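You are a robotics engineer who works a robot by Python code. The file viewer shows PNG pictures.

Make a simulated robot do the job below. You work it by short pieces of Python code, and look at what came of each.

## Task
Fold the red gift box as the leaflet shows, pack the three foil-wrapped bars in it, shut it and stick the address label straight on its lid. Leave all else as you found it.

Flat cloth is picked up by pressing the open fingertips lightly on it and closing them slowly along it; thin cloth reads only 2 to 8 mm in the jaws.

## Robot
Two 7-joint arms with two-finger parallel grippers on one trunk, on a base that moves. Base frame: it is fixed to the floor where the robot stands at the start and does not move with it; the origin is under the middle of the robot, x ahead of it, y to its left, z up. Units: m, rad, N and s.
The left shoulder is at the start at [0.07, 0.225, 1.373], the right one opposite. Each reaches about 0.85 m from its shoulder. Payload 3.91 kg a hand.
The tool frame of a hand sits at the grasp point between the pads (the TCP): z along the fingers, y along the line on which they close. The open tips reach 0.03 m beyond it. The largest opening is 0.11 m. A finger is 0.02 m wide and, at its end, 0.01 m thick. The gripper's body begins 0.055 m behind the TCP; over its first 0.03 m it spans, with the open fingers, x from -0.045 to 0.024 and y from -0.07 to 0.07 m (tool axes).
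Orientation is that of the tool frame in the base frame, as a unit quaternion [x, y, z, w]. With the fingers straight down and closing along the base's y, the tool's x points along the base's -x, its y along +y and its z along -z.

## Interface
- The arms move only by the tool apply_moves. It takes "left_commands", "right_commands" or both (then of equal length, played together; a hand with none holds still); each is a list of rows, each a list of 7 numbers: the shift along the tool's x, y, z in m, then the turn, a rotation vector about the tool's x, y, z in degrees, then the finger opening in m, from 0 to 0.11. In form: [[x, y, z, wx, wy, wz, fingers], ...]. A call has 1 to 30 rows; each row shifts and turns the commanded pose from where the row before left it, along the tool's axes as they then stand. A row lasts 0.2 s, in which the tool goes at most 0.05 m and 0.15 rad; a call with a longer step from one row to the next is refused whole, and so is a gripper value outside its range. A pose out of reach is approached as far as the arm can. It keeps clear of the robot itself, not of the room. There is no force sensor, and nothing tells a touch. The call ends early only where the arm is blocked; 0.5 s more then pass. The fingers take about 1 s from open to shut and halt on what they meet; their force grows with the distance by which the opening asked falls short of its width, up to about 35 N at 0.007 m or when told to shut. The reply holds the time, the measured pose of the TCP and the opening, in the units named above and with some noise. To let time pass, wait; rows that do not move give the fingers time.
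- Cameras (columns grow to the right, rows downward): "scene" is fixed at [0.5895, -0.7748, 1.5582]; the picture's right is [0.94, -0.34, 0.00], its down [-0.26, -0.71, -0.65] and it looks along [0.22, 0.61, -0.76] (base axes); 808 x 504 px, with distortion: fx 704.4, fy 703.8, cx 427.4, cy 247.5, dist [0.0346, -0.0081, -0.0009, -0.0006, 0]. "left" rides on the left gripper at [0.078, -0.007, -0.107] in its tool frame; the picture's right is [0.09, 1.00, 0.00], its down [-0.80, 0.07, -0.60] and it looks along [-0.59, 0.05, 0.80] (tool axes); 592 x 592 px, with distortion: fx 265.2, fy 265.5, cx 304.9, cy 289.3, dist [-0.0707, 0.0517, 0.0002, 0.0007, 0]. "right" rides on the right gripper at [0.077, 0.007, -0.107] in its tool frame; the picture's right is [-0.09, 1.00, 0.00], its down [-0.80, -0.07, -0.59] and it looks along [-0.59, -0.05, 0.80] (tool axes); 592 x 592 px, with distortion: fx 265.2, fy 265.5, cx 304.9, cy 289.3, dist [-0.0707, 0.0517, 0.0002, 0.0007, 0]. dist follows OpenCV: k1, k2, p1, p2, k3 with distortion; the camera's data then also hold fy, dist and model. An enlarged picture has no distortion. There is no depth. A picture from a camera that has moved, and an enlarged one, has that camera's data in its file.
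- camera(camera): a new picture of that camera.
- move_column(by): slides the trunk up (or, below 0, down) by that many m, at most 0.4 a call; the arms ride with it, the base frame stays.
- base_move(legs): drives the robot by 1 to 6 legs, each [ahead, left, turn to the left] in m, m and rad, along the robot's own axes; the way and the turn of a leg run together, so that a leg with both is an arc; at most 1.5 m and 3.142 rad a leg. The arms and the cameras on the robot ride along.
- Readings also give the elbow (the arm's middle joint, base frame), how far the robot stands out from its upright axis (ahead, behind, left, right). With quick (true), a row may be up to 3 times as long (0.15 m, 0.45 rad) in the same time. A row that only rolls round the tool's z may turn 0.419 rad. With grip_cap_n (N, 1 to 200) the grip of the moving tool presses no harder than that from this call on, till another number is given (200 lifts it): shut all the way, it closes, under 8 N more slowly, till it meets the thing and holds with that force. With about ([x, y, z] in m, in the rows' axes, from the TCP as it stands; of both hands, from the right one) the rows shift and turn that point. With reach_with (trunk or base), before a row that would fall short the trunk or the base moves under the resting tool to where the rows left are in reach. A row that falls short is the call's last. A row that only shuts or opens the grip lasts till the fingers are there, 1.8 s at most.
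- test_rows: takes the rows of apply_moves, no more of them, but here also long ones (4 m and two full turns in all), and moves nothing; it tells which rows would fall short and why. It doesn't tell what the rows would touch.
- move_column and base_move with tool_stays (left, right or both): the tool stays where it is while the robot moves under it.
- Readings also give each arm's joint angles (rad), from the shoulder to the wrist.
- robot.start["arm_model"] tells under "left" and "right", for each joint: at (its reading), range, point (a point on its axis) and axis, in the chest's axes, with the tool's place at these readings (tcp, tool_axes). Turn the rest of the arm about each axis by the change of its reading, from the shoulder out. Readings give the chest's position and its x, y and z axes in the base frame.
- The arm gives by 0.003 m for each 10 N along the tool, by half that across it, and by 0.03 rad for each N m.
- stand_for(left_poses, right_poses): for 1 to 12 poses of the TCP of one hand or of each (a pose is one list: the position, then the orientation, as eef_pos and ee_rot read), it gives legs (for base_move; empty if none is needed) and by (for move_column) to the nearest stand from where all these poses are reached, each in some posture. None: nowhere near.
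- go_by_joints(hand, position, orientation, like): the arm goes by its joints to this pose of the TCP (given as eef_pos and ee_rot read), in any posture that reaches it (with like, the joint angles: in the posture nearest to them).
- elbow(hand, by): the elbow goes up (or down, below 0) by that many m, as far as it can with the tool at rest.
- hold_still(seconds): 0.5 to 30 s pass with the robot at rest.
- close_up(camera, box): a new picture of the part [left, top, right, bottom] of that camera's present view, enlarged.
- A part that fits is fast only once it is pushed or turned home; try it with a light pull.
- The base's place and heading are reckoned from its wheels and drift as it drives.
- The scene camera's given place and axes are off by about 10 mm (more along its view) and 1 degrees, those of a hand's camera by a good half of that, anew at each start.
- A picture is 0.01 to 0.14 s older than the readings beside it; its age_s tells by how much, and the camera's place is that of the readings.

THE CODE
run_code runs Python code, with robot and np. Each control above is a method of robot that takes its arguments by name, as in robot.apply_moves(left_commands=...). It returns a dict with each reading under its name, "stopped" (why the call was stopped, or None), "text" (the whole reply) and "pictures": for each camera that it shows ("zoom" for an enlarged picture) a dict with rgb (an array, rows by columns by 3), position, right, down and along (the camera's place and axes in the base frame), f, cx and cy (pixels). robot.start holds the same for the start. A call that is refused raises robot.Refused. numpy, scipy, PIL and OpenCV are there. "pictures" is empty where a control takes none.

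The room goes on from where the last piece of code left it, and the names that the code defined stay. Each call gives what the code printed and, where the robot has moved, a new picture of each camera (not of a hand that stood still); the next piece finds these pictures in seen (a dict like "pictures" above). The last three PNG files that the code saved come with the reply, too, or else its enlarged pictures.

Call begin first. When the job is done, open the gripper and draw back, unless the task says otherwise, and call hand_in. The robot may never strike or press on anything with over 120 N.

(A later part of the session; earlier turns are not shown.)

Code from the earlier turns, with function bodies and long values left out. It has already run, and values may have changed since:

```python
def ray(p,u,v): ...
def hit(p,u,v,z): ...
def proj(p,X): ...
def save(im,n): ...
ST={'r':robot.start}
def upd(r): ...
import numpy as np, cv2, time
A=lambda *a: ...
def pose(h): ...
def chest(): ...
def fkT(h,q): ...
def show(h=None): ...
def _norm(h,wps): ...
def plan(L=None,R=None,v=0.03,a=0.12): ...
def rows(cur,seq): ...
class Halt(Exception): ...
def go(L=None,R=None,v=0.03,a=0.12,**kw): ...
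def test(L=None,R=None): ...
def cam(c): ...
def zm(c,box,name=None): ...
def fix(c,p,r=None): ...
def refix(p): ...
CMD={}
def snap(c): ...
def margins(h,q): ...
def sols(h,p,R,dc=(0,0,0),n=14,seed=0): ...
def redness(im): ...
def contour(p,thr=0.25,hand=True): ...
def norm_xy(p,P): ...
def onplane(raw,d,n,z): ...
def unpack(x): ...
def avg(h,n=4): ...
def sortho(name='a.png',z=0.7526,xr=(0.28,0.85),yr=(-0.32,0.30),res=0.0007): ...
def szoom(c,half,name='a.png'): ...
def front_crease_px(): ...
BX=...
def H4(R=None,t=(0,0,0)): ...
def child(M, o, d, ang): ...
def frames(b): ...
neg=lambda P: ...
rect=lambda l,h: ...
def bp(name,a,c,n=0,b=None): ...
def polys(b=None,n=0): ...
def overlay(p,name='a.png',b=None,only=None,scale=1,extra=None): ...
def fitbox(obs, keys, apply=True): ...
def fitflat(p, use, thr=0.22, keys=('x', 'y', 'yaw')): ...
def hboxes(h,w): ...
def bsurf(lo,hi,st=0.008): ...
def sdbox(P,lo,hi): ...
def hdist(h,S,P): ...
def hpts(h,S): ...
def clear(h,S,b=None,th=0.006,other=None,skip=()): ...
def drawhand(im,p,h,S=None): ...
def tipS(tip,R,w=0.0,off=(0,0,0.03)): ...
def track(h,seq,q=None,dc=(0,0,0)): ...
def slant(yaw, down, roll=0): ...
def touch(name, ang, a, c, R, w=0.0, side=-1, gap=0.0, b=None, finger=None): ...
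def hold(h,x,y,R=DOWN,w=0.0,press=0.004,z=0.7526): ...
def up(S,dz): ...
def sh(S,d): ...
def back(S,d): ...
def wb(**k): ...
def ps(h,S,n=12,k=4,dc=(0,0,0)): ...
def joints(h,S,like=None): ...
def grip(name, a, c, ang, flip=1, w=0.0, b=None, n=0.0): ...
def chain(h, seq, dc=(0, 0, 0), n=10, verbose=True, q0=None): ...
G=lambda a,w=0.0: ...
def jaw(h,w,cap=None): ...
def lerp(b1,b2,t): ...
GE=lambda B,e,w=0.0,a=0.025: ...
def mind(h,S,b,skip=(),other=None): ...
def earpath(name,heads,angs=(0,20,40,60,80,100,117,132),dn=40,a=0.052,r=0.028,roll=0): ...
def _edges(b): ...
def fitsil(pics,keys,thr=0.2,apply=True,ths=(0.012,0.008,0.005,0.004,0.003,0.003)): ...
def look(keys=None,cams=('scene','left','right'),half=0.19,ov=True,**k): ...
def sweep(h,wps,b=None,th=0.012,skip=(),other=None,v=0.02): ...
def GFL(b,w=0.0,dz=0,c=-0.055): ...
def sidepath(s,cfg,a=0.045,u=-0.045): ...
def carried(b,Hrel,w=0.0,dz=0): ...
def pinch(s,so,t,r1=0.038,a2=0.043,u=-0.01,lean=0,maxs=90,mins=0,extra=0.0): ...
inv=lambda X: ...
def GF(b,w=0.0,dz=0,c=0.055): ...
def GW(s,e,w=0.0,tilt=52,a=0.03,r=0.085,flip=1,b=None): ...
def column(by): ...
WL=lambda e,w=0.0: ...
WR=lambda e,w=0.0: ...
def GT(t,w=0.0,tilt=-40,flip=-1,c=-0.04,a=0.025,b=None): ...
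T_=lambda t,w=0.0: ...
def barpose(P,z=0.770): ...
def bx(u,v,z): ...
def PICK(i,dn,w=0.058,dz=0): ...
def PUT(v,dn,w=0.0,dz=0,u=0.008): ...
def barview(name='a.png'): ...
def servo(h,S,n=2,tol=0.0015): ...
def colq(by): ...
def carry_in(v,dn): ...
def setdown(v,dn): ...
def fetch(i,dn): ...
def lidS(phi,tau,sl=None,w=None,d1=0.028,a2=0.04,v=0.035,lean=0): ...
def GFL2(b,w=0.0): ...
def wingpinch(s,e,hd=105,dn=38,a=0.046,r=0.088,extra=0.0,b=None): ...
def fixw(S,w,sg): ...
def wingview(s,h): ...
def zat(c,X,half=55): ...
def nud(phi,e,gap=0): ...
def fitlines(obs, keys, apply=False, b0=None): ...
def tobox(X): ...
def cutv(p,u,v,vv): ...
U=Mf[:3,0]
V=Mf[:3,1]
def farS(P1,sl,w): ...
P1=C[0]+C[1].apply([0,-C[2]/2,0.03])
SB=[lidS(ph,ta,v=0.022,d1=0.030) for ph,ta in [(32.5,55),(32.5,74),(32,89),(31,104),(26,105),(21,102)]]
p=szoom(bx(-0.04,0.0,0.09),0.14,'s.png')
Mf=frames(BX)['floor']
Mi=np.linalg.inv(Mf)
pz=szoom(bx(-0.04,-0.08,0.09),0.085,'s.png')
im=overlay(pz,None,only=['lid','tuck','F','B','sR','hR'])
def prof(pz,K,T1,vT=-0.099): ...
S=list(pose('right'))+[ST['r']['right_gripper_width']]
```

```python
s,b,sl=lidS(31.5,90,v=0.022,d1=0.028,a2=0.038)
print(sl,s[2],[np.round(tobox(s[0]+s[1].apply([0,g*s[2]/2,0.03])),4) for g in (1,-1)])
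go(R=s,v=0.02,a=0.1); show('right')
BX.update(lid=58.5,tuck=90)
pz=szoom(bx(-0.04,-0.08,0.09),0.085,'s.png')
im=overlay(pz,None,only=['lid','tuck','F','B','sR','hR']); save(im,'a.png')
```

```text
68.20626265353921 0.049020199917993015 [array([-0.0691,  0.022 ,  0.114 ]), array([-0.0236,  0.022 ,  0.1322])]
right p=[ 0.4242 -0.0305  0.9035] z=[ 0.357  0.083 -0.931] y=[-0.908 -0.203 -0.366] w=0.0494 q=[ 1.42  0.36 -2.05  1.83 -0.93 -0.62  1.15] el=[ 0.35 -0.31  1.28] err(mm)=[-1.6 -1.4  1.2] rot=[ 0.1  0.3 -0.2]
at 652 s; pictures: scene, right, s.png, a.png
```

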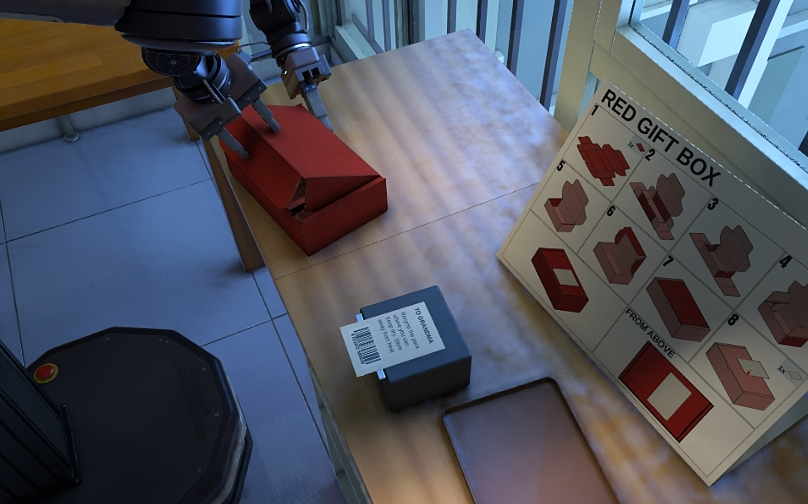

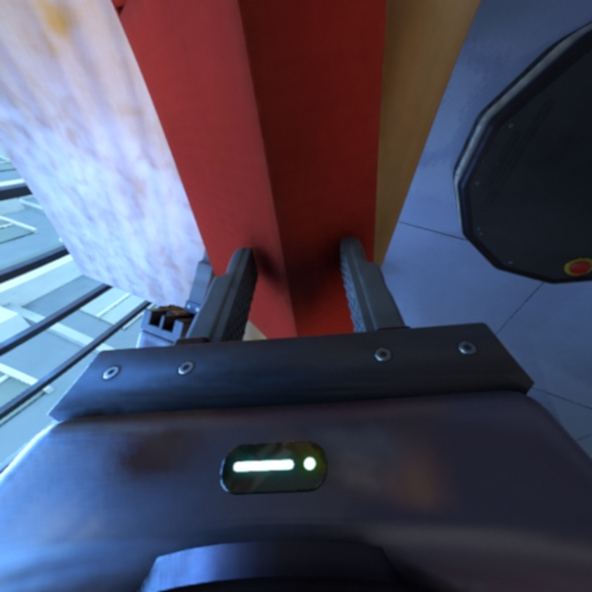

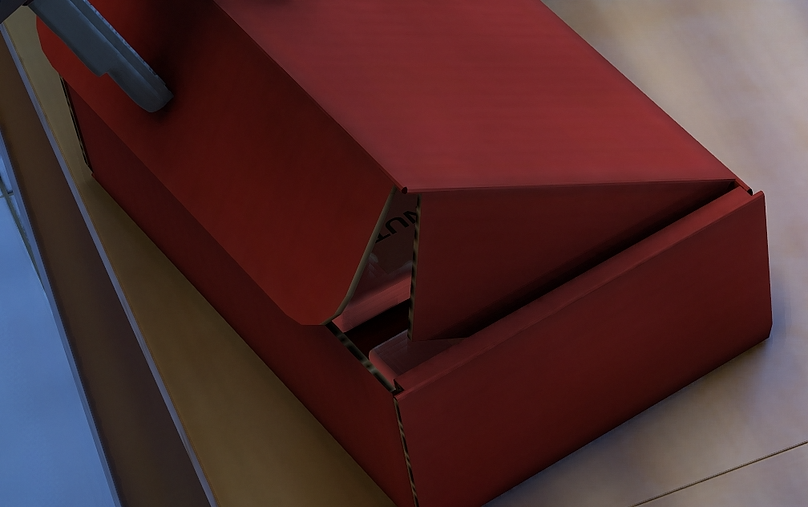

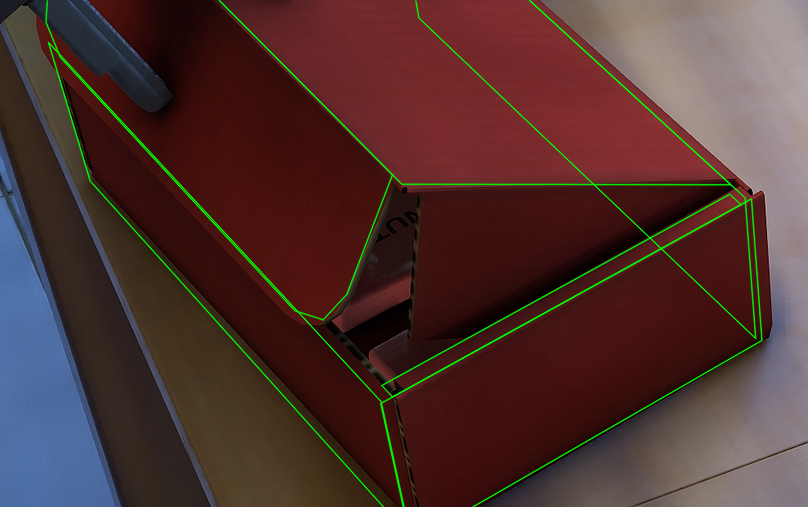

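```python
fitbox([(pz,394,396,'F',0.0697,0.1128,-0.0013),(pz,91,175,'F',0.0,-0.1128,-0.0013),(pz,764,193,'sR',0.0715,0.075,-0.0013),(pz,771,337,'sR',0.0,0.075,-0.0013)],['x','y','yaw'],apply=False)
print(np.round(bp('sR',0,0.075),3),np.round(bp('F',0.0697,0.1128),3))
for dv in (0,0.02,0.04,0.06):
    s=sh(CMD['left'],-V*dv); print(dv,np.round(tobox(s[0]+s[1].apply([0,0,0.03])),4),clear('left',s,other=CMD['right']))
```

```text
{'x': 0.4905, 'y': -0.0364, 'yaw': 13.3} res mm [1.3 1.8 0.5 1.2]
[ 0.585 -0.133  0.751] [ 0.44  -0.164  0.821]
0 [0.087  0.0627 0.035 ] ['tipM-B 2', 'finM-lid 5']
0.02 [0.087  0.0427 0.035 ] ['tipM-B 2', 'finM-lid 5']
0.04 [0.087  0.0227 0.035 ] ['tipM-B 2', 'body-eBL 3', 'body-lid 2', 'body-wL 4', 'body-sL 2', 'body-hL 6', 'body-iL 6']
0.06 [0.087  0.0027 0.035 ] ['tipM-B 2', 'body-lid 2', 'cam-wL 6', 'body-sL 6']
at 652 s; pictures: none, as the robot has not moved
```

```python
BX.update(x=0.4900,y=-0.0366,yaw=13.3)
def reb():
    global Mf,Mi,U,V
    Mf=frames(BX)['floor']; Mi=np.linalg.inv(Mf); U=Mf[:3,0]; V=Mf[:3,1]
reb()
prof(pz,(403,188),(345,300))
print(np.round(cutv(pz,297,322,-0.079),4))
S=list(pose('right'))+[ST['r']['right_gripper_width']]
for g in (1,-1): print(np.round(tobox(S[0]+S[1].apply([0,g*S[2]/2,0.03])),4))
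s,b,sl=lidS(31,104,v=0.022,d1=0.028,a2=0.038)
print(sl,s[2],[np.round(tobox(s[0]+s[1].apply([0,g*s[2]/2,0.03])),4) for g in (1,-1)])
go(R=s,v=0.02,a=0.1); show('right')
BX.update(lid=59,tuck=104)
pz=szoom(bx(-0.04,-0.08,0.09),0.085,'s.png')
im=overlay(pz,None,only=['lid','tuck','F','B','sR','hR']); save(im,'a.png')
```

```text
K [-0.0521 -0.1045  0.1439] T [-0.0768 -0.099   0.1055] phi 29.6 len 0.1448 tuckdown 57.2 tau 86.9
[-0.0863 -0.079   0.0853]
[-0.0747  0.0213  0.1152]
[-0.0287  0.0208  0.1333]
58.539748084282266 0.04340380915081063 [array([-0.0611,  0.022 ,  0.1087]), array([-0.0241,  0.022 ,  0.1313])]
right p=[ 0.4242 -0.0296  0.8986] z=[ 0.506  0.116 -0.855] y=[-0.833 -0.19  -0.519] w=0.0437 q=[ 1.4   0.37 -2.13  1.88 -0.76 -0.84  1.09] el=[ 0.35 -0.32  1.28] err(mm)=[-4.1 -1.   1.7] rot=[-0.   0.2 -0.4]
at 653 s; pictures: scene, right, s.png, a.png
```

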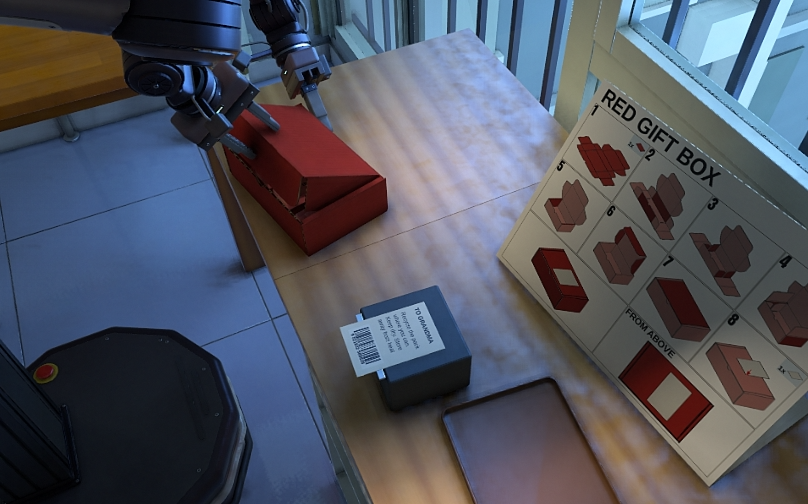

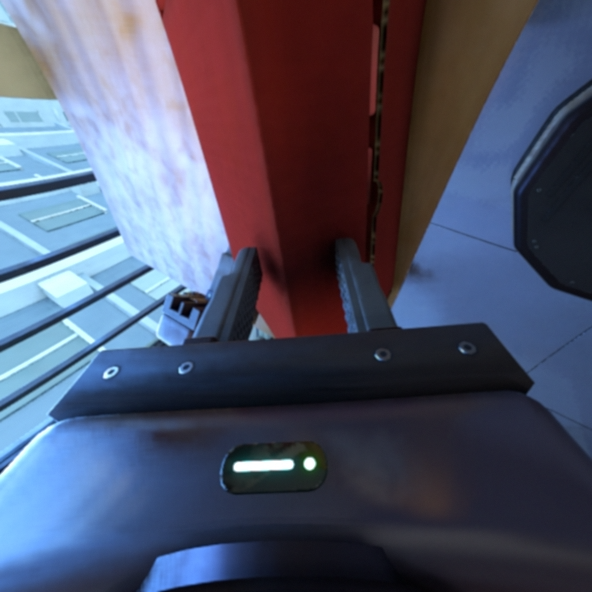

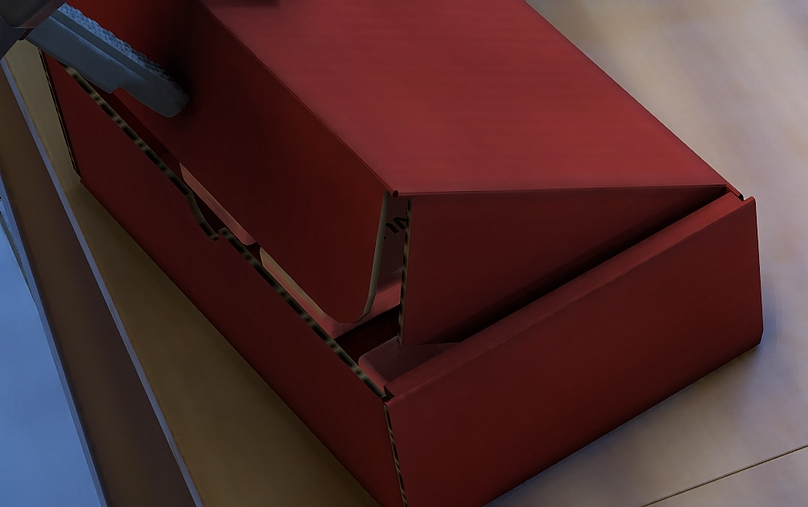

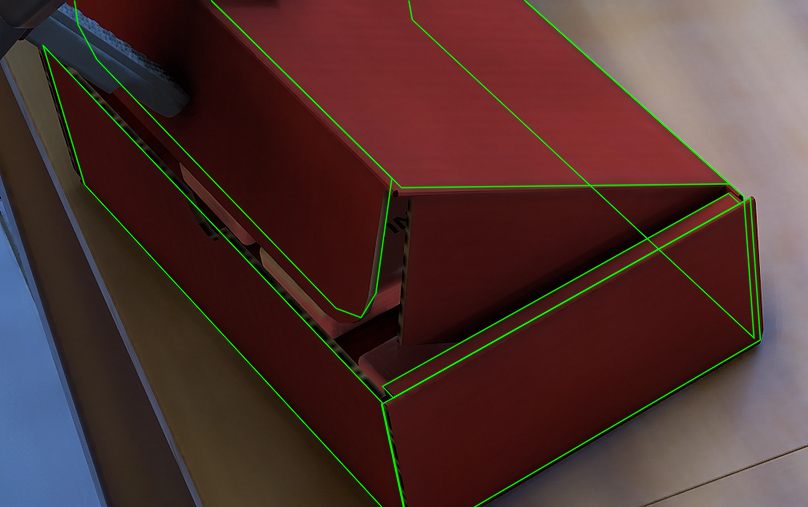

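```python
prof(pz,(394,192),(374,292))
print('tip',np.round(cutv(pz,333,320,-0.079),4),'wall top',np.round(cutv(pz,384,401,-0.1128),4))
pr=zm('right',[280,0,480,300],'r.png')
for uv in [(371,20),(369,130),(366,230)]: pass
S=list(pose('right'))+[ST['r']['right_gripper_width']]
for g in (1,-1): print(np.round(tobox(S[0]+S[1].apply([0,g*S[2]/2,0.03])),4))
p2=cam('right')
for uv in [(371,20),(369,130),(366,230)]:
    o,d=ray(p2,*uv); o=tobox(o); d=Mi[:3,:3]@d
    print([np.round(o+d*(z-o[2])/d[2],4) for z in (0.078,0.082)])
for uv in [(385,20),(378,130),(374,230)]:
    o,d=ray(p2,*uv); o=tobox(o); d=Mi[:3,:3]@d
    print('wall',[np.round(o+d*(z-o[2])/d[2],4) for z in (0.0697,)])
```

```text
K [-0.0513 -0.1045  0.1444] T [-0.0623 -0.099   0.1026] phi 30.0 len 0.1444 tuckdown 75.3 tau 105.3
tip [-0.0696 -0.079   0.0782] wall top [-0.0729 -0.1128  0.0696]
[-0.0656  0.022   0.1103]
[-0.0282  0.0217  0.133 ]
[array([-0.0693, -0.0798,  0.078 ]), array([-0.0707, -0.0792,  0.082 ])]
[array([-0.0705, -0.0382,  0.078 ]), array([-0.0719, -0.0386,  0.082 ])]
[array([-0.0705,  0.0198,  0.078 ]), array([-0.0719,  0.0179,  0.082 ])]
wall [array([-0.0729, -0.0799,  0.0697])]
wall [array([-0.0728, -0.0371,  0.0697])]
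wall [array([-0.0733,  0.0229,  0.0697])]
at 653 s; pictures: r.png
```

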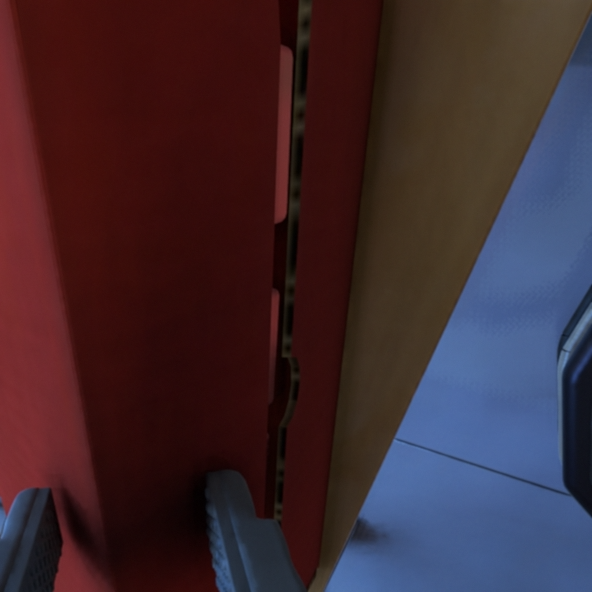

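```python
C=CMD['right']
tipN=C[0]+C[1].apply([0,C[2]/2,0.03])
def nearS(P2,sl,w):
    R=slant(BX['yaw'],sl,-90); y=R.apply([0,1,0]); y=y*np.sign(y@U)
    return tipS(P2+y*w/2,R,w)
s=nearS(tipN-U*0.0015+A(0,0,-0.013),55,C[2])
print([np.round(tobox(s[0]+s[1].apply([0,g*s[2]/2,0.03])),4) for g in (1,-1)])
go(R=s,v=0.005,a=0.05); show('right')
pz=szoom(bx(-0.04,-0.05,0.08),0.095,'s.png')
pr=zm('right',[250,0,550,350],'r.png')
```

```text
[array([-0.0626,  0.022 ,  0.0957]), array([-0.0271,  0.022 ,  0.1206])]
right p=[ 0.4222 -0.0308  0.885 ] z=[ 0.561  0.129 -0.818] y=[-0.797 -0.185 -0.575] w=0.0436 q=[ 1.38  0.36 -2.21  1.87 -0.61 -0.93  1.02] el=[ 0.35 -0.31  1.28] err(mm)=[-2.3 -1.3  1. ] rot=[-0.  -0.1 -0.3]
at 654 s; pictures: scene, right, s.png, r.png
```

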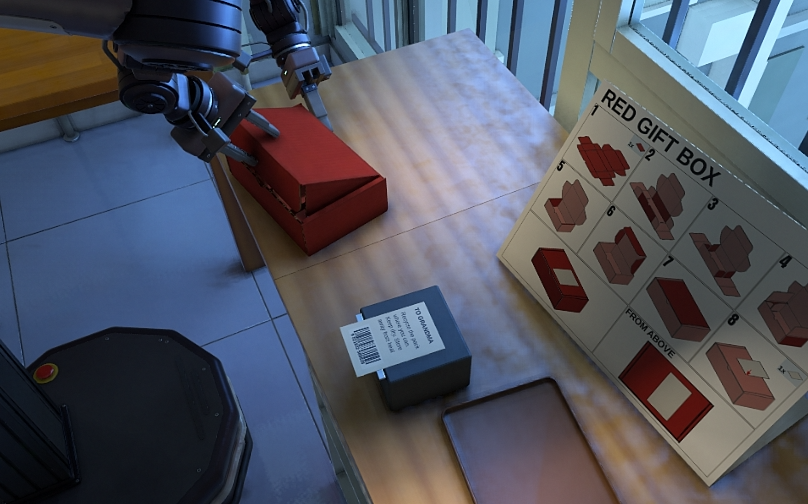

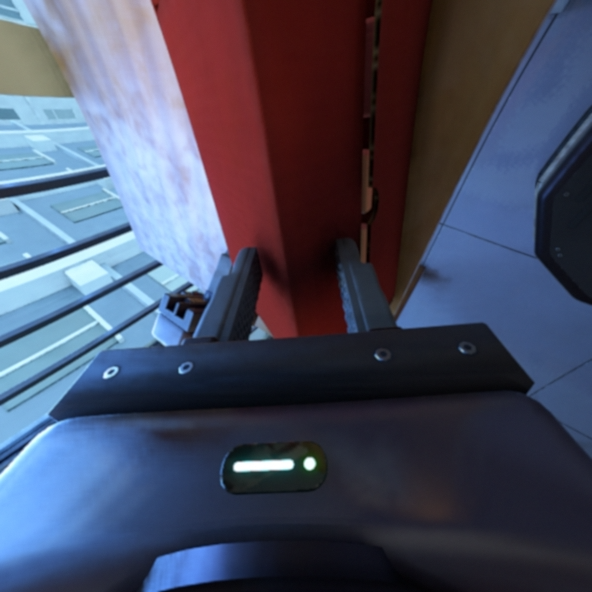

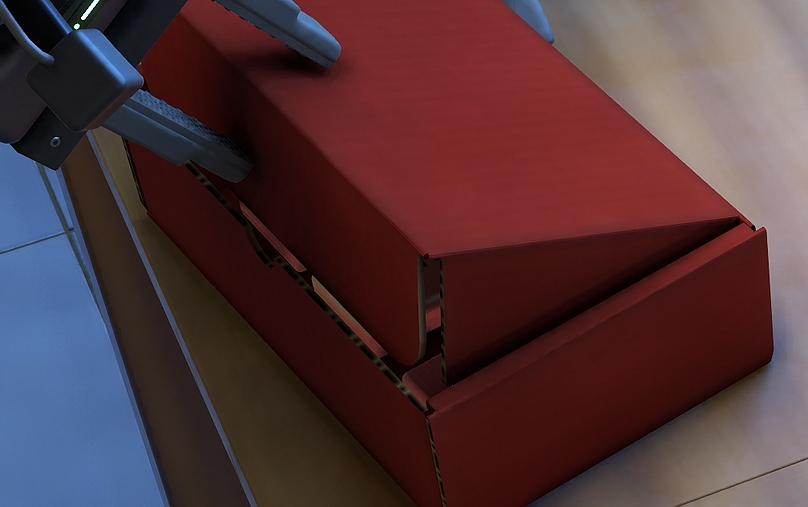

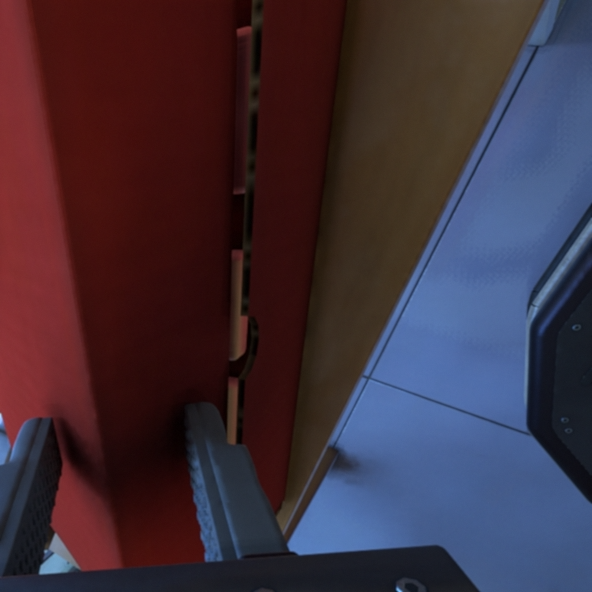

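```python
prof(pz,(428,256),(421,345))
C=CMD['right']; tipN=C[0]+C[1].apply([0,C[2]/2,0.03])
s=nearS(tipN-U*0.006+A(0,0,-0.011),55,C[2])
print([np.round(tobox(s[0]+s[1].apply([0,g*s[2]/2,0.03])),4) for g in (1,-1)], clear('right',s,wb(lid=70,tuck=100)))
go(R=s,v=0.005,a=0.05); show('right')
pz=szoom(bx(-0.04,-0.05,0.08),0.095,'s.png')
```

```text
K [-0.0561 -0.1045  0.1318] T [-0.0628 -0.099   0.0876] phi 24.6 len 0.1429 tuckdown 81.3 tau 105.9
[array([-0.0686,  0.022 ,  0.0847]), array([-0.0331,  0.022 ,  0.1096])] ['tipM-lid -1', 'tipP-tuck 1']
right p=[ 0.4179 -0.0324  0.8747] z=[ 0.563  0.131 -0.816] y=[-0.796 -0.181 -0.578] w=0.0441 q=[ 1.38  0.34 -2.25  1.86 -0.55 -0.94  1.01] el=[ 0.35 -0.31  1.27] err(mm)=[-0.9 -1.5  1.7] rot=[ 0.2 -0.3 -0.4]
at 655 s; pictures: scene, right, s.png
```

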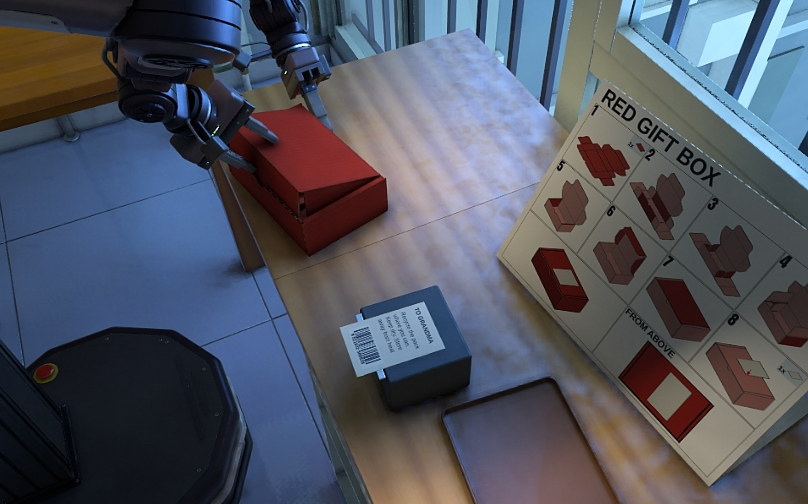

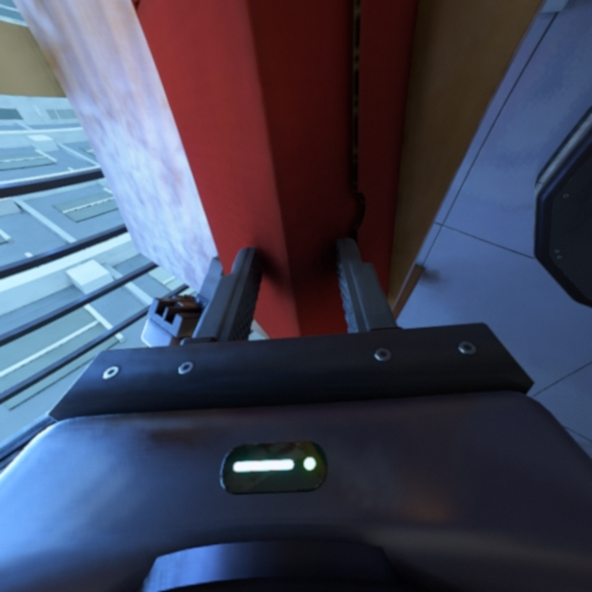

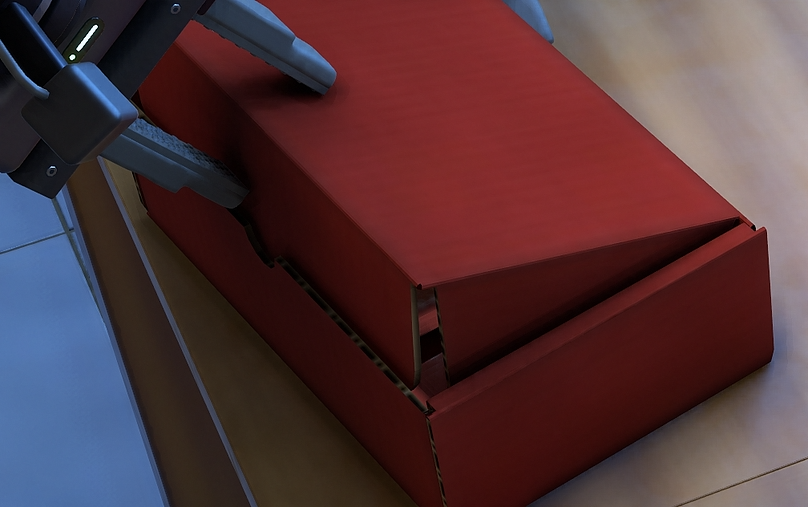

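```python
prof(pz,(422,289),(415,370))
C=CMD['right']; tipF=C[0]+C[1].apply([0,-C[2]/2,0.03]); tf=tobox(tipF); print(tf)
r_=np.hypot(0.0738-tf[0],tf[2]-0.0723); ph0=np.degrees(np.arctan2(tf[2]-0.0723,0.0738-tf[0])); print(r_,ph0)
def arcP(ph,r=r_,v=0.022): return (Mf@A(0.0738-r*np.cos(np.radians(ph)),v,0.0723+r*np.sin(np.radians(ph)),1))[:3]
W=[farS(arcP(ph0-0.5),65,0.052),farS(arcP(ph0-1),75,0.060),farS(arcP(ph0-2),84,0.068),farS(arcP(12),84,0.068),farS(arcP(8),84,0.068)]
for s,ph in zip(W,(19,18,17,12,8)): print([np.round(tobox(s[0]+s[1].apply([0,g*s[2]/2,0.03])),4) for g in (1,-1)], clear('right',s,wb(lid=90-ph,tuck=90+ph*0.5),other=CMD['left']))
go(R=W[:3],v=0.01,a=0.09); go(R=W[3:],v=0.005); show('right')
pz=szoom(bx(-0.02,-0.02,0.07),0.12,'s.png')
```

```text
K [-0.0607 -0.1045  0.1188] T [-0.0671 -0.099   0.0775] phi 19.1 len 0.1423 tuckdown 81.2 tau 100.3
[-0.0331  0.022   0.1096]
0.11319146567445117 19.232941296968246
[array([-0.0805,  0.022 ,  0.0867]), array([-0.0334,  0.022 ,  0.1087])] ['tipM-lid 0']
[array([-0.0917,  0.022 ,  0.0922]), array([-0.0337,  0.022 ,  0.1077])] ['tipM-lid 1']
[array([-0.1019,  0.022 ,  0.0987]), array([-0.0343,  0.022 ,  0.1058])] ['tipM-lid 1']
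[array([-0.1045,  0.022 ,  0.0887]), array([-0.0369,  0.022 ,  0.0958])] ['tipM-lid 1']
[array([-0.1059,  0.022 ,  0.0809]), array([-0.0383,  0.022 ,  0.0881])] ['tipM-lid 1']
right p=[ 0.4126 -0.0314  0.867 ] z=[ 0.106  0.026 -0.994] y=[-0.969 -0.221 -0.109] w=0.0684 q=[ 1.35  0.29 -2.01  1.62 -1.02 -0.33  1.09] el=[ 0.35 -0.29  1.27] err(mm)=[0.9 1.1 1.4] rot=[ 0.2 -0.2 -0.4]
at 658 s; pictures: scene, right, s.png
```

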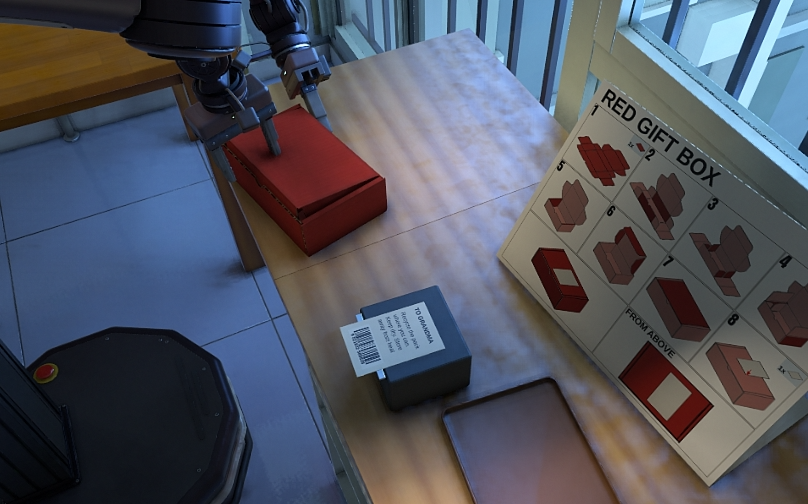

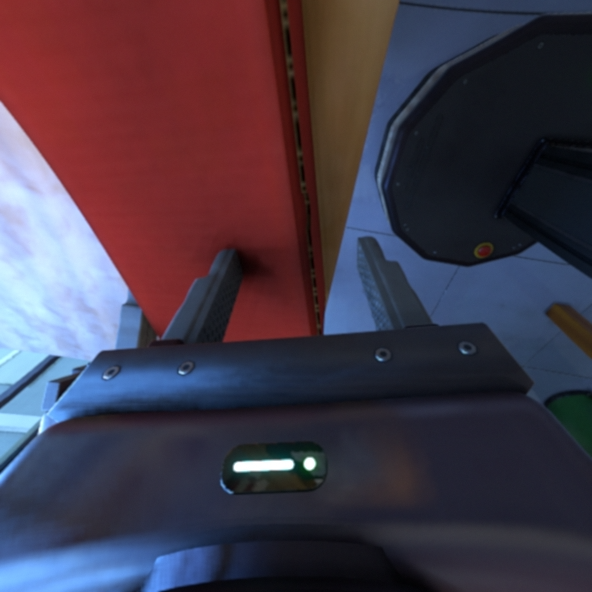

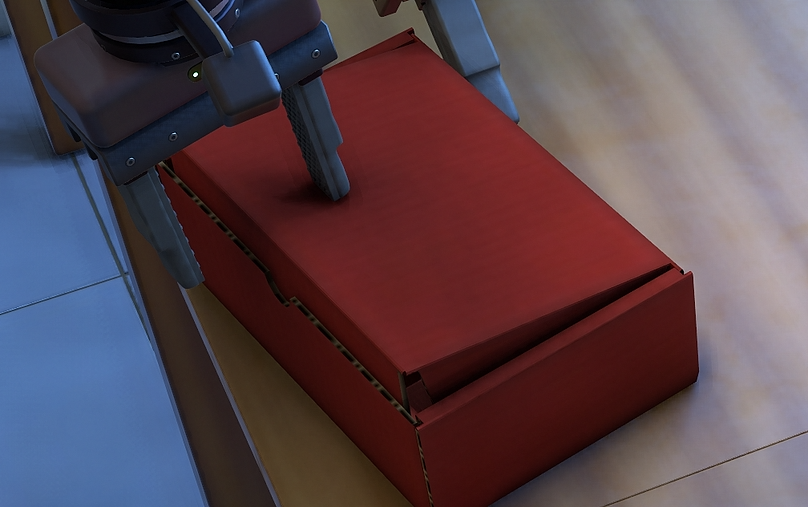

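```python
go(R=[farS(arcP(4),84,0.068),farS(arcP(1.5),84,0.068)],v=0.004); show('right')
go(R=[farS(arcP(-0.8),84,0.068)],v=0.002); show('right')
S=list(pose('right'))+[ST['r']['right_gripper_width']]
for g in (1,-1): print(np.round(tobox(S[0]+S[1].apply([0,g*S[2]/2,0.03])),4))
pz=szoom(bx(-0.02,-0.02,0.07),0.12,'s.png')
```

```text
right p=[ 0.4118 -0.0332  0.8536] z=[ 0.106  0.026 -0.994] y=[-0.969 -0.223 -0.109] w=0.0681 q=[ 1.33  0.28 -2.02  1.6  -1.   -0.35  1.07] el=[ 0.35 -0.29  1.26] err(mm)=[ 1.2 -0.4  0.8] rot=[ 0.2 -0.2 -0.4]
right p=[ 0.411  -0.0328  0.8488] z=[ 0.104  0.028 -0.994] y=[-0.969 -0.222 -0.108] w=0.0681 q=[ 1.32  0.27 -2.03  1.58 -0.99 -0.35  1.06] el=[ 0.35 -0.29  1.25] err(mm)=[ 0.3 -0.   0.5] rot=[ 0.3 -0.1 -0.3]
[-0.1066  0.0222  0.064 ]
[-0.0389  0.0218  0.0714]
at 660 s; pictures: scene, right, s.png
```

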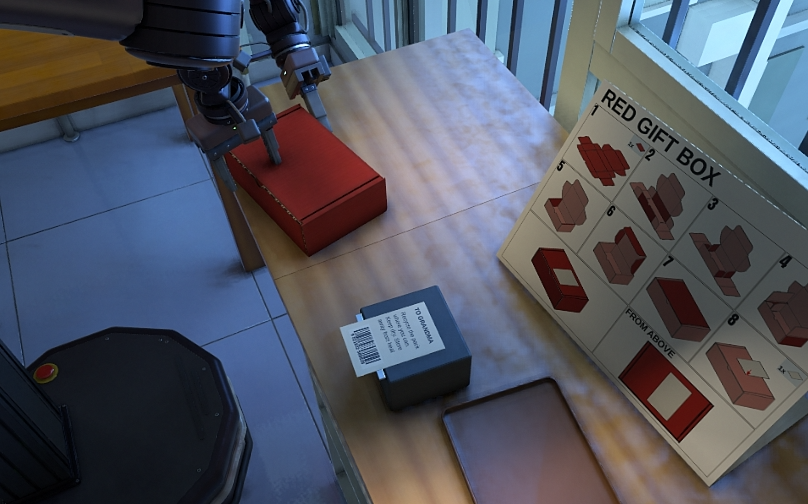

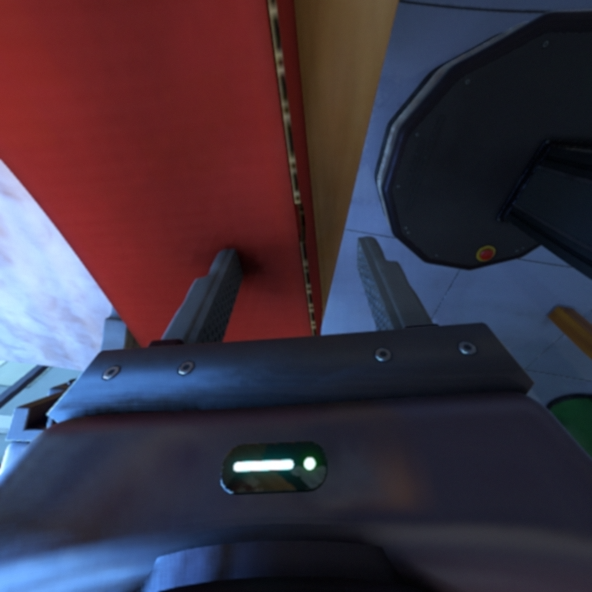

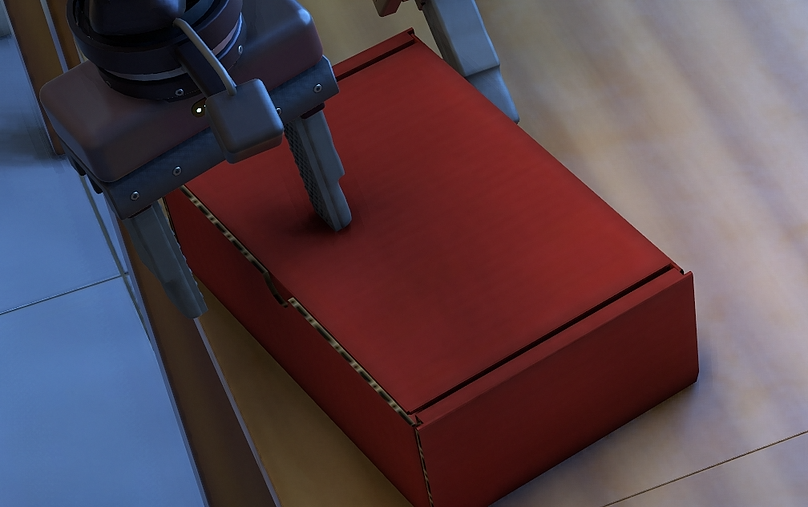

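```python
go(R=[farS(arcP(-1.6),84,0.068)],v=0.002); upd(robot.hold_still(seconds=2)); show('right')
p0=szoom(bx(-0.04,-0.07,0.07),0.06,'a.png')
go(R=[farS(arcP(0)+A(0,0,0.008),84,0.068)],v=0.002); upd(robot.hold_still(seconds=2)); show('right')
p1=szoom(bx(-0.04,-0.07,0.07),0.06,'b.png')
pz=szoom(bx(-0.02,-0.02,0.07),0.12,'s.png')
```

```text
right p=[ 0.4103 -0.0314  0.8473] z=[ 0.104  0.028 -0.994] y=[-0.969 -0.222 -0.108] w=0.0682 q=[ 1.31  0.27 -2.03  1.58 -0.98 -0.35  1.06] el=[ 0.35 -0.29  1.25] err(mm)=[-0.4  1.3  0.6] rot=[ 0.3 -0.1 -0.3]
right p=[ 0.4116 -0.0325  0.8582] z=[ 0.105  0.025 -0.994] y=[-0.969 -0.221 -0.107] w=0.0681 q=[ 1.33  0.28 -2.01  1.61 -1.01 -0.34  1.07] el=[ 0.35 -0.29  1.26] err(mm)=[1.  0.3 0.3] rot=[ 0.1 -0.2 -0.4]
at 666 s; pictures: scene, right, a.png, b.png, s.png
```

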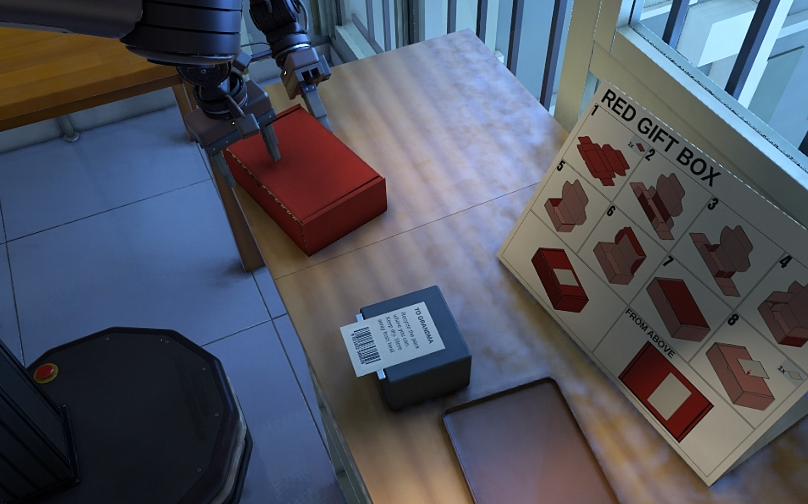

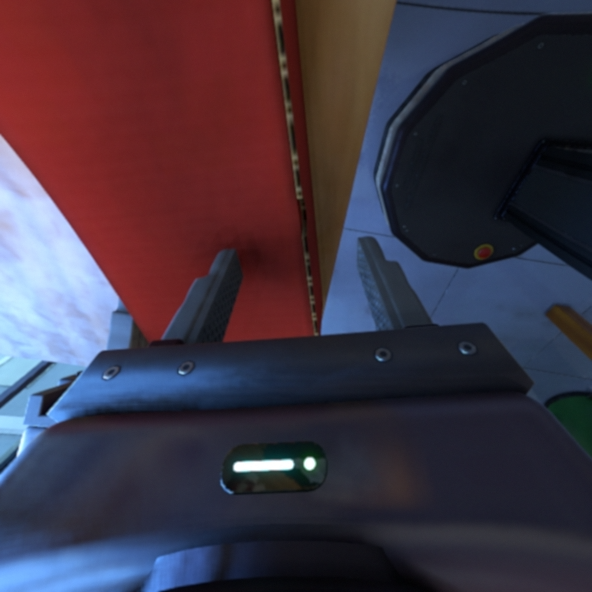

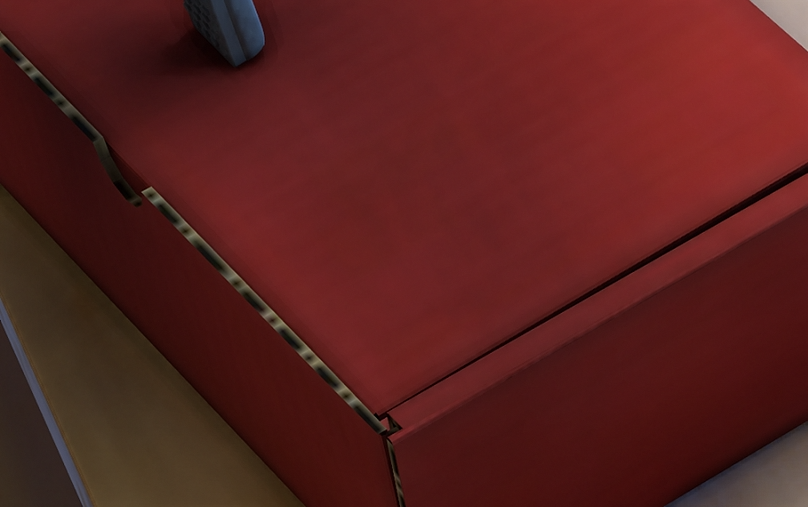

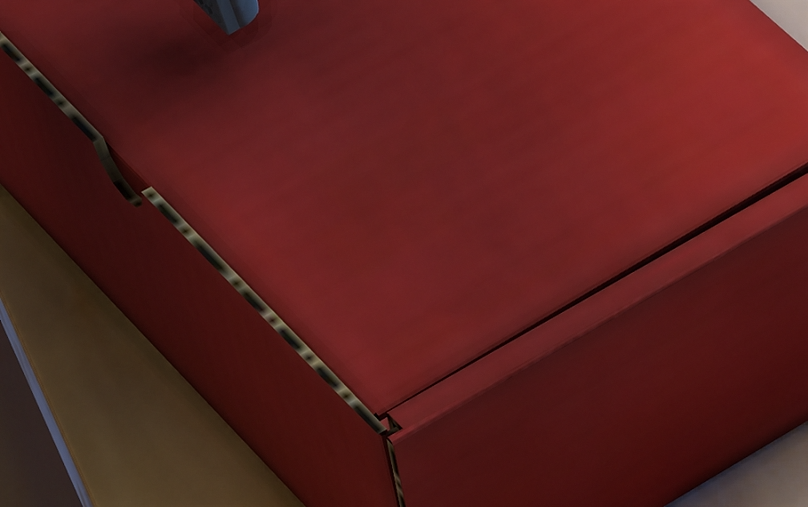

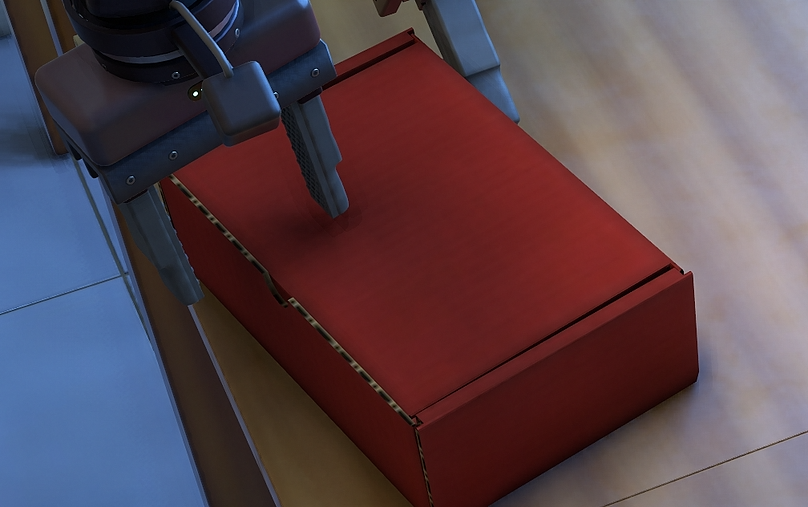

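```python
BX.update(lid=91,tuck=89,B=90,wL=89,wR=89)
L1=sh(CMD['left'],U*0.012); L2=back(L1,0.11)
R1=up(CMD['right'],0.05); R2=up(CMD['right'],0.09)
print(clear('left',L2,other=R2))
go(L=[L1,L2],R=[R1,R2]); show()
pa=zm('scene',[590,300,750,460],'a.png')
pb=zm('scene',[690,320,808,430],'b.png')
pc=zm('scene',[320,270,490,420],'c.png')
```

```text
[]
left p=[0.5596 0.1528 0.877 ] z=[ 0.043 -0.764 -0.643] y=[-0.032  0.643 -0.766] w=0.0000 q=[ 1.04  0.63 -1.57  0.96 -0.74  0.66  1.99] el=[0.29 0.39 1.21] err(mm)=[-4.1  0.3  0.7] rot=[ 0.1 -0.2  0.1]
right p=[ 0.4107 -0.0328  0.9497] z=[ 0.105  0.022 -0.994] y=[-0.969 -0.221 -0.107] w=0.0681 q=[ 1.49  0.35 -1.9   1.8  -1.2  -0.26  1.21] el=[ 0.36 -0.31  1.31] err(mm)=[ 0.  -0.   1.8] rot=[-0.1 -0.2 -0.5]
at 669 s; pictures: scene, right, left, a.png, b.png, c.png
```

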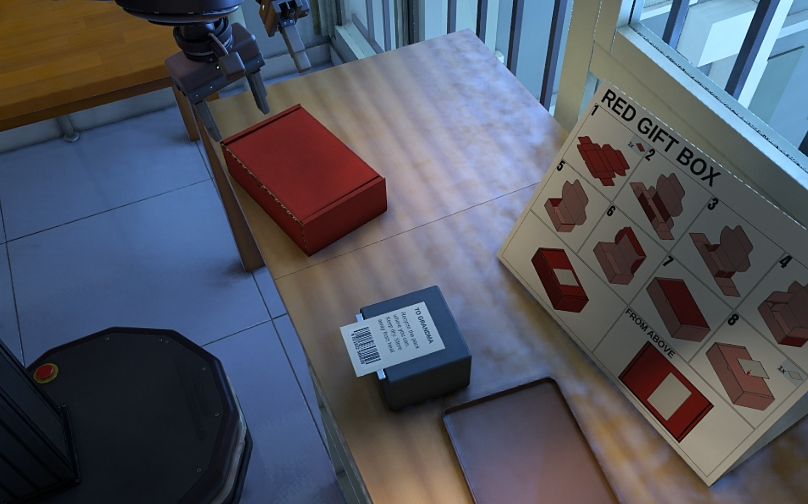

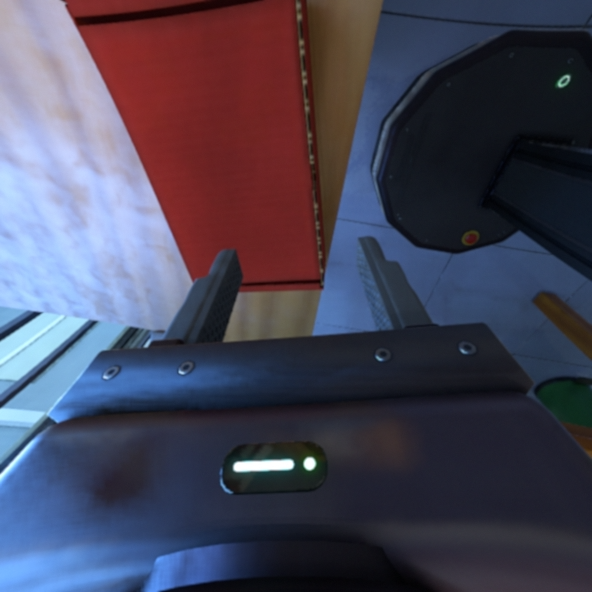

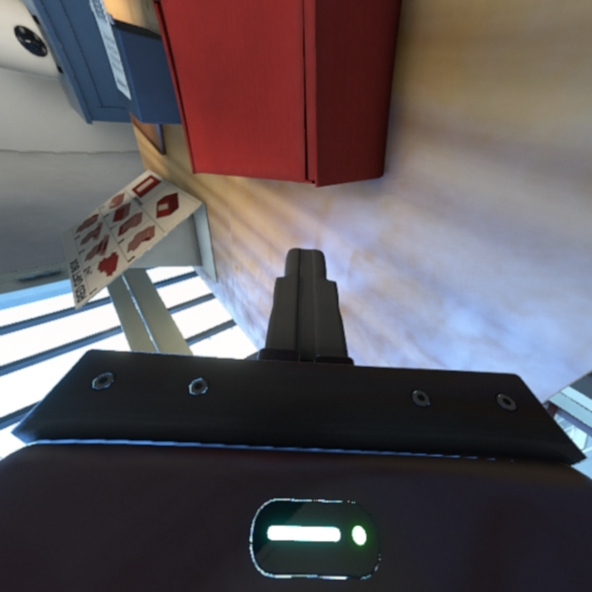

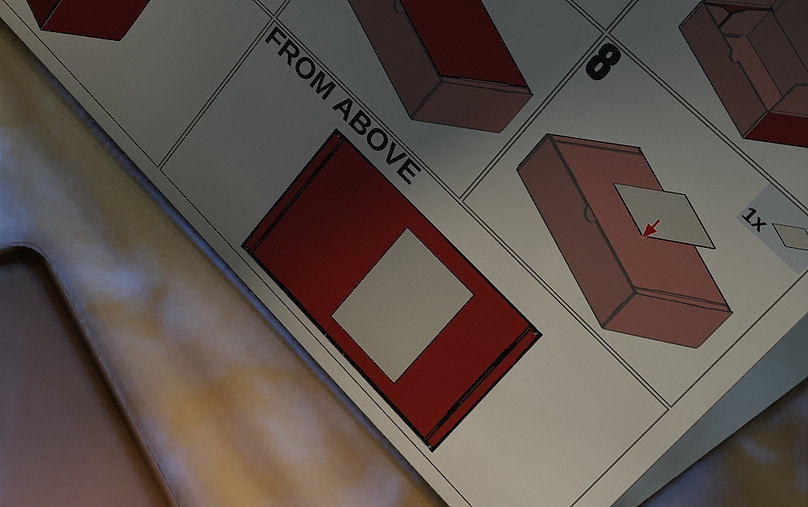

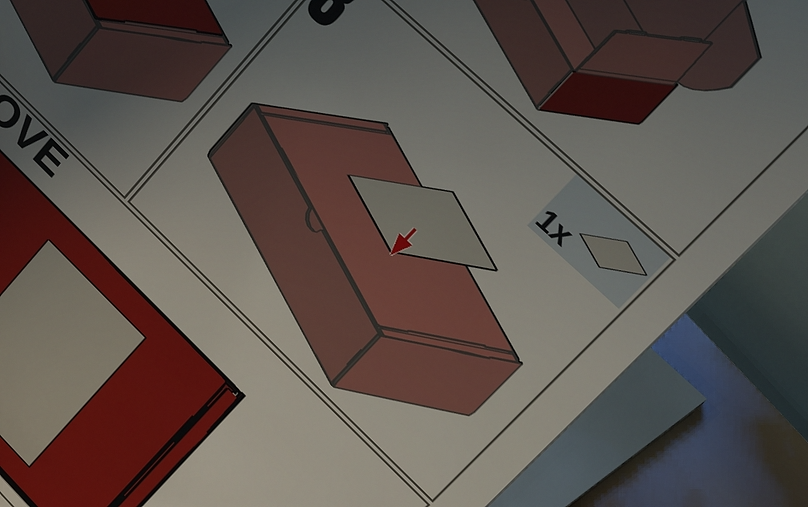

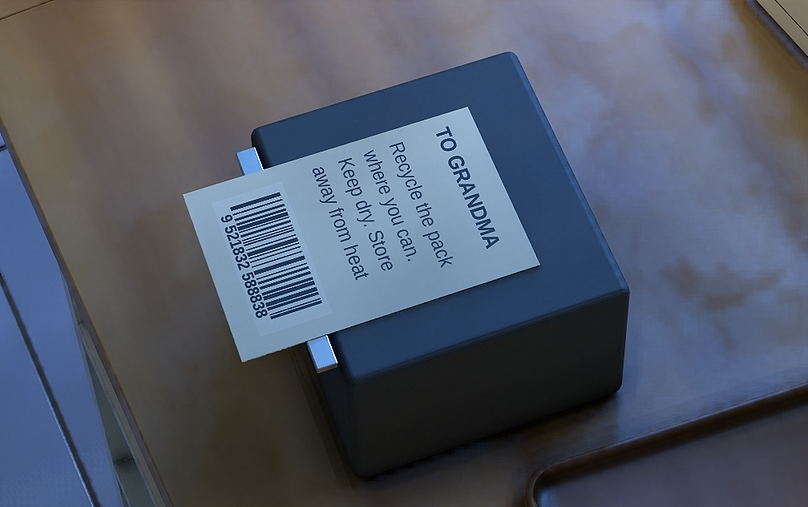

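```python
LC=[(183,194),(468,108),(540,265),(243,362)]
for z in (0.818,0.823,0.828):
    Q=np.array([hit(pc,u,v,z) for u,v in LC]); print(z,np.round(Q[:,:2],4).tolist(),np.round([np.linalg.norm(Q[i]-Q[(i+1)%4]) for i in range(4)],4))
Q=np.array([hit(pc,u,v,0.823) for u,v in LC]); d=(Q[1]-Q[0]+Q[2]-Q[3]); lyaw=np.degrees(np.arctan2(d[1],d[0])); print('yaw',lyaw)
E0=(Q[0]+Q[3])/2; dl=d/np.linalg.norm(d)
print('bar',[np.round(hit(pc,u,v,0.821),4) for u,v in [(237,152),(318,368)]], 'along', [np.round((hit(pc,u,v,0.821)-E0)@dl,4) for u,v in [(237,152),(318,368)]])
print('chest',chest()[0])
for roll in (-90,90):
    Sg=tipS(E0+dl*0.014,slant(lyaw,0,roll),0.0); Sp=tipS(bx(-0.043,-0.02,0.087),slant(BX['yaw'],9,roll),0)
    for dz in (0,-0.08,-0.16):
        print(roll,dz); chain('right',[back(Sg,0.06),Sg,up(Sg,0.06),up(Sp,0.05),Sp,back(Sp,0.06)],dc=(0,0,dz))
```

```text
0.818 [[0.4302, -0.3497], [0.5437, -0.3613], [0.5365, -0.4368], [0.4231, -0.426]] [0.1141 0.0758 0.1139 0.0766]
0.823 [[0.4294, -0.353], [0.5422, -0.3646], [0.535, -0.4395], [0.4224, -0.4288]] [0.1134 0.0753 0.1132 0.0761]
0.828 [[0.4286, -0.3563], [0.5406, -0.3678], [0.5336, -0.4423], [0.4217, -0.4316]] [0.1126 0.0748 0.1124 0.0756]
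yaw -5.6571425985251915
bar [array([ 0.4551, -0.343 ,  0.821 ]), array([ 0.4456, -0.4416,  0.821 ])] along [np.float64(0.0243), np.float64(0.0247)]
chest [0.0054 0.0013 1.3388]
-90 0
bad 0.0 margin 0.53 [-0.47  0.53 -0.46  1.22  0.94  0.58 -0.65] [-0.37  0.43 -0.88  1.59  0.74  0.26 -1.24]
-90 -0.08
bad 0.0 margin 0.44 [-0.71  0.67 -0.33  1.63  0.88  0.42 -0.77] [-0.5   0.49 -0.78  1.93  0.67  0.13 -1.4 ]
-90 -0.16
bad 0.0 margin 0.19 [-0.96  0.75 -0.12  1.95  0.81  0.31 -0.84] [-0.64  0.49 -0.68  2.21  0.58  0.   -1.56]
90 0
bad 0.0 margin 0.59 [-0.56  0.39 -0.17  1.29  0.6   0.7   2.25] [-0.51  0.3  -0.63  1.62  0.49  0.35  1.74]
90 -0.08
bad 0.0 margin 0.38 [-0.77  0.53 -0.13  1.66  0.64  0.51  2.24] [-0.61  0.38 -0.62  1.94  0.5   0.18  1.66]
90 -0.16
bad 0.0 margin 0.18 [-0.97  0.52  0.07  1.98  0.51  0.39  2.17] [-0.74  0.35 -0.54  2.22  0.4   0.03  1.51]
at 669 s; pictures: none, as the robot has not moved
```

```python
Sv=(A(0.45,-0.33,0.95),slant(lyaw,80,-90),0.04)
print(clear('right',Sv))
go(R=[up(CMD['right'],0.02),Sv]); show('right')
pv=cam('right'); 
im=pv['rgb'].copy()
for u,v in proj(pv,Q): cv2.drawMarker(im,(int(u),int(v)),(0,255,0),cv2.MARKER_CROSS,9,1)
save(im,'a.png'); print(np.round(proj(pv,Q),1))
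```

```text
[]
right p=[ 0.4475 -0.3284  0.952 ] z=[ 0.177 -0.015 -0.984] y=[-0.979  0.1   -0.177] w=0.0400 q=[ 1.6   1.19 -2.04  1.89 -1.01 -0.24  0.75] el=[ 0.2  -0.5   1.33] err(mm)=[-2.5  1.6  2. ] rot=[ 0.1 -0.2 -0.1]
[[344.4 169.5]
 [218.5 177.6]
 [189.2  71.6]
 [342.6  47.2]]
at 673 s; pictures: scene, right, a.png
```

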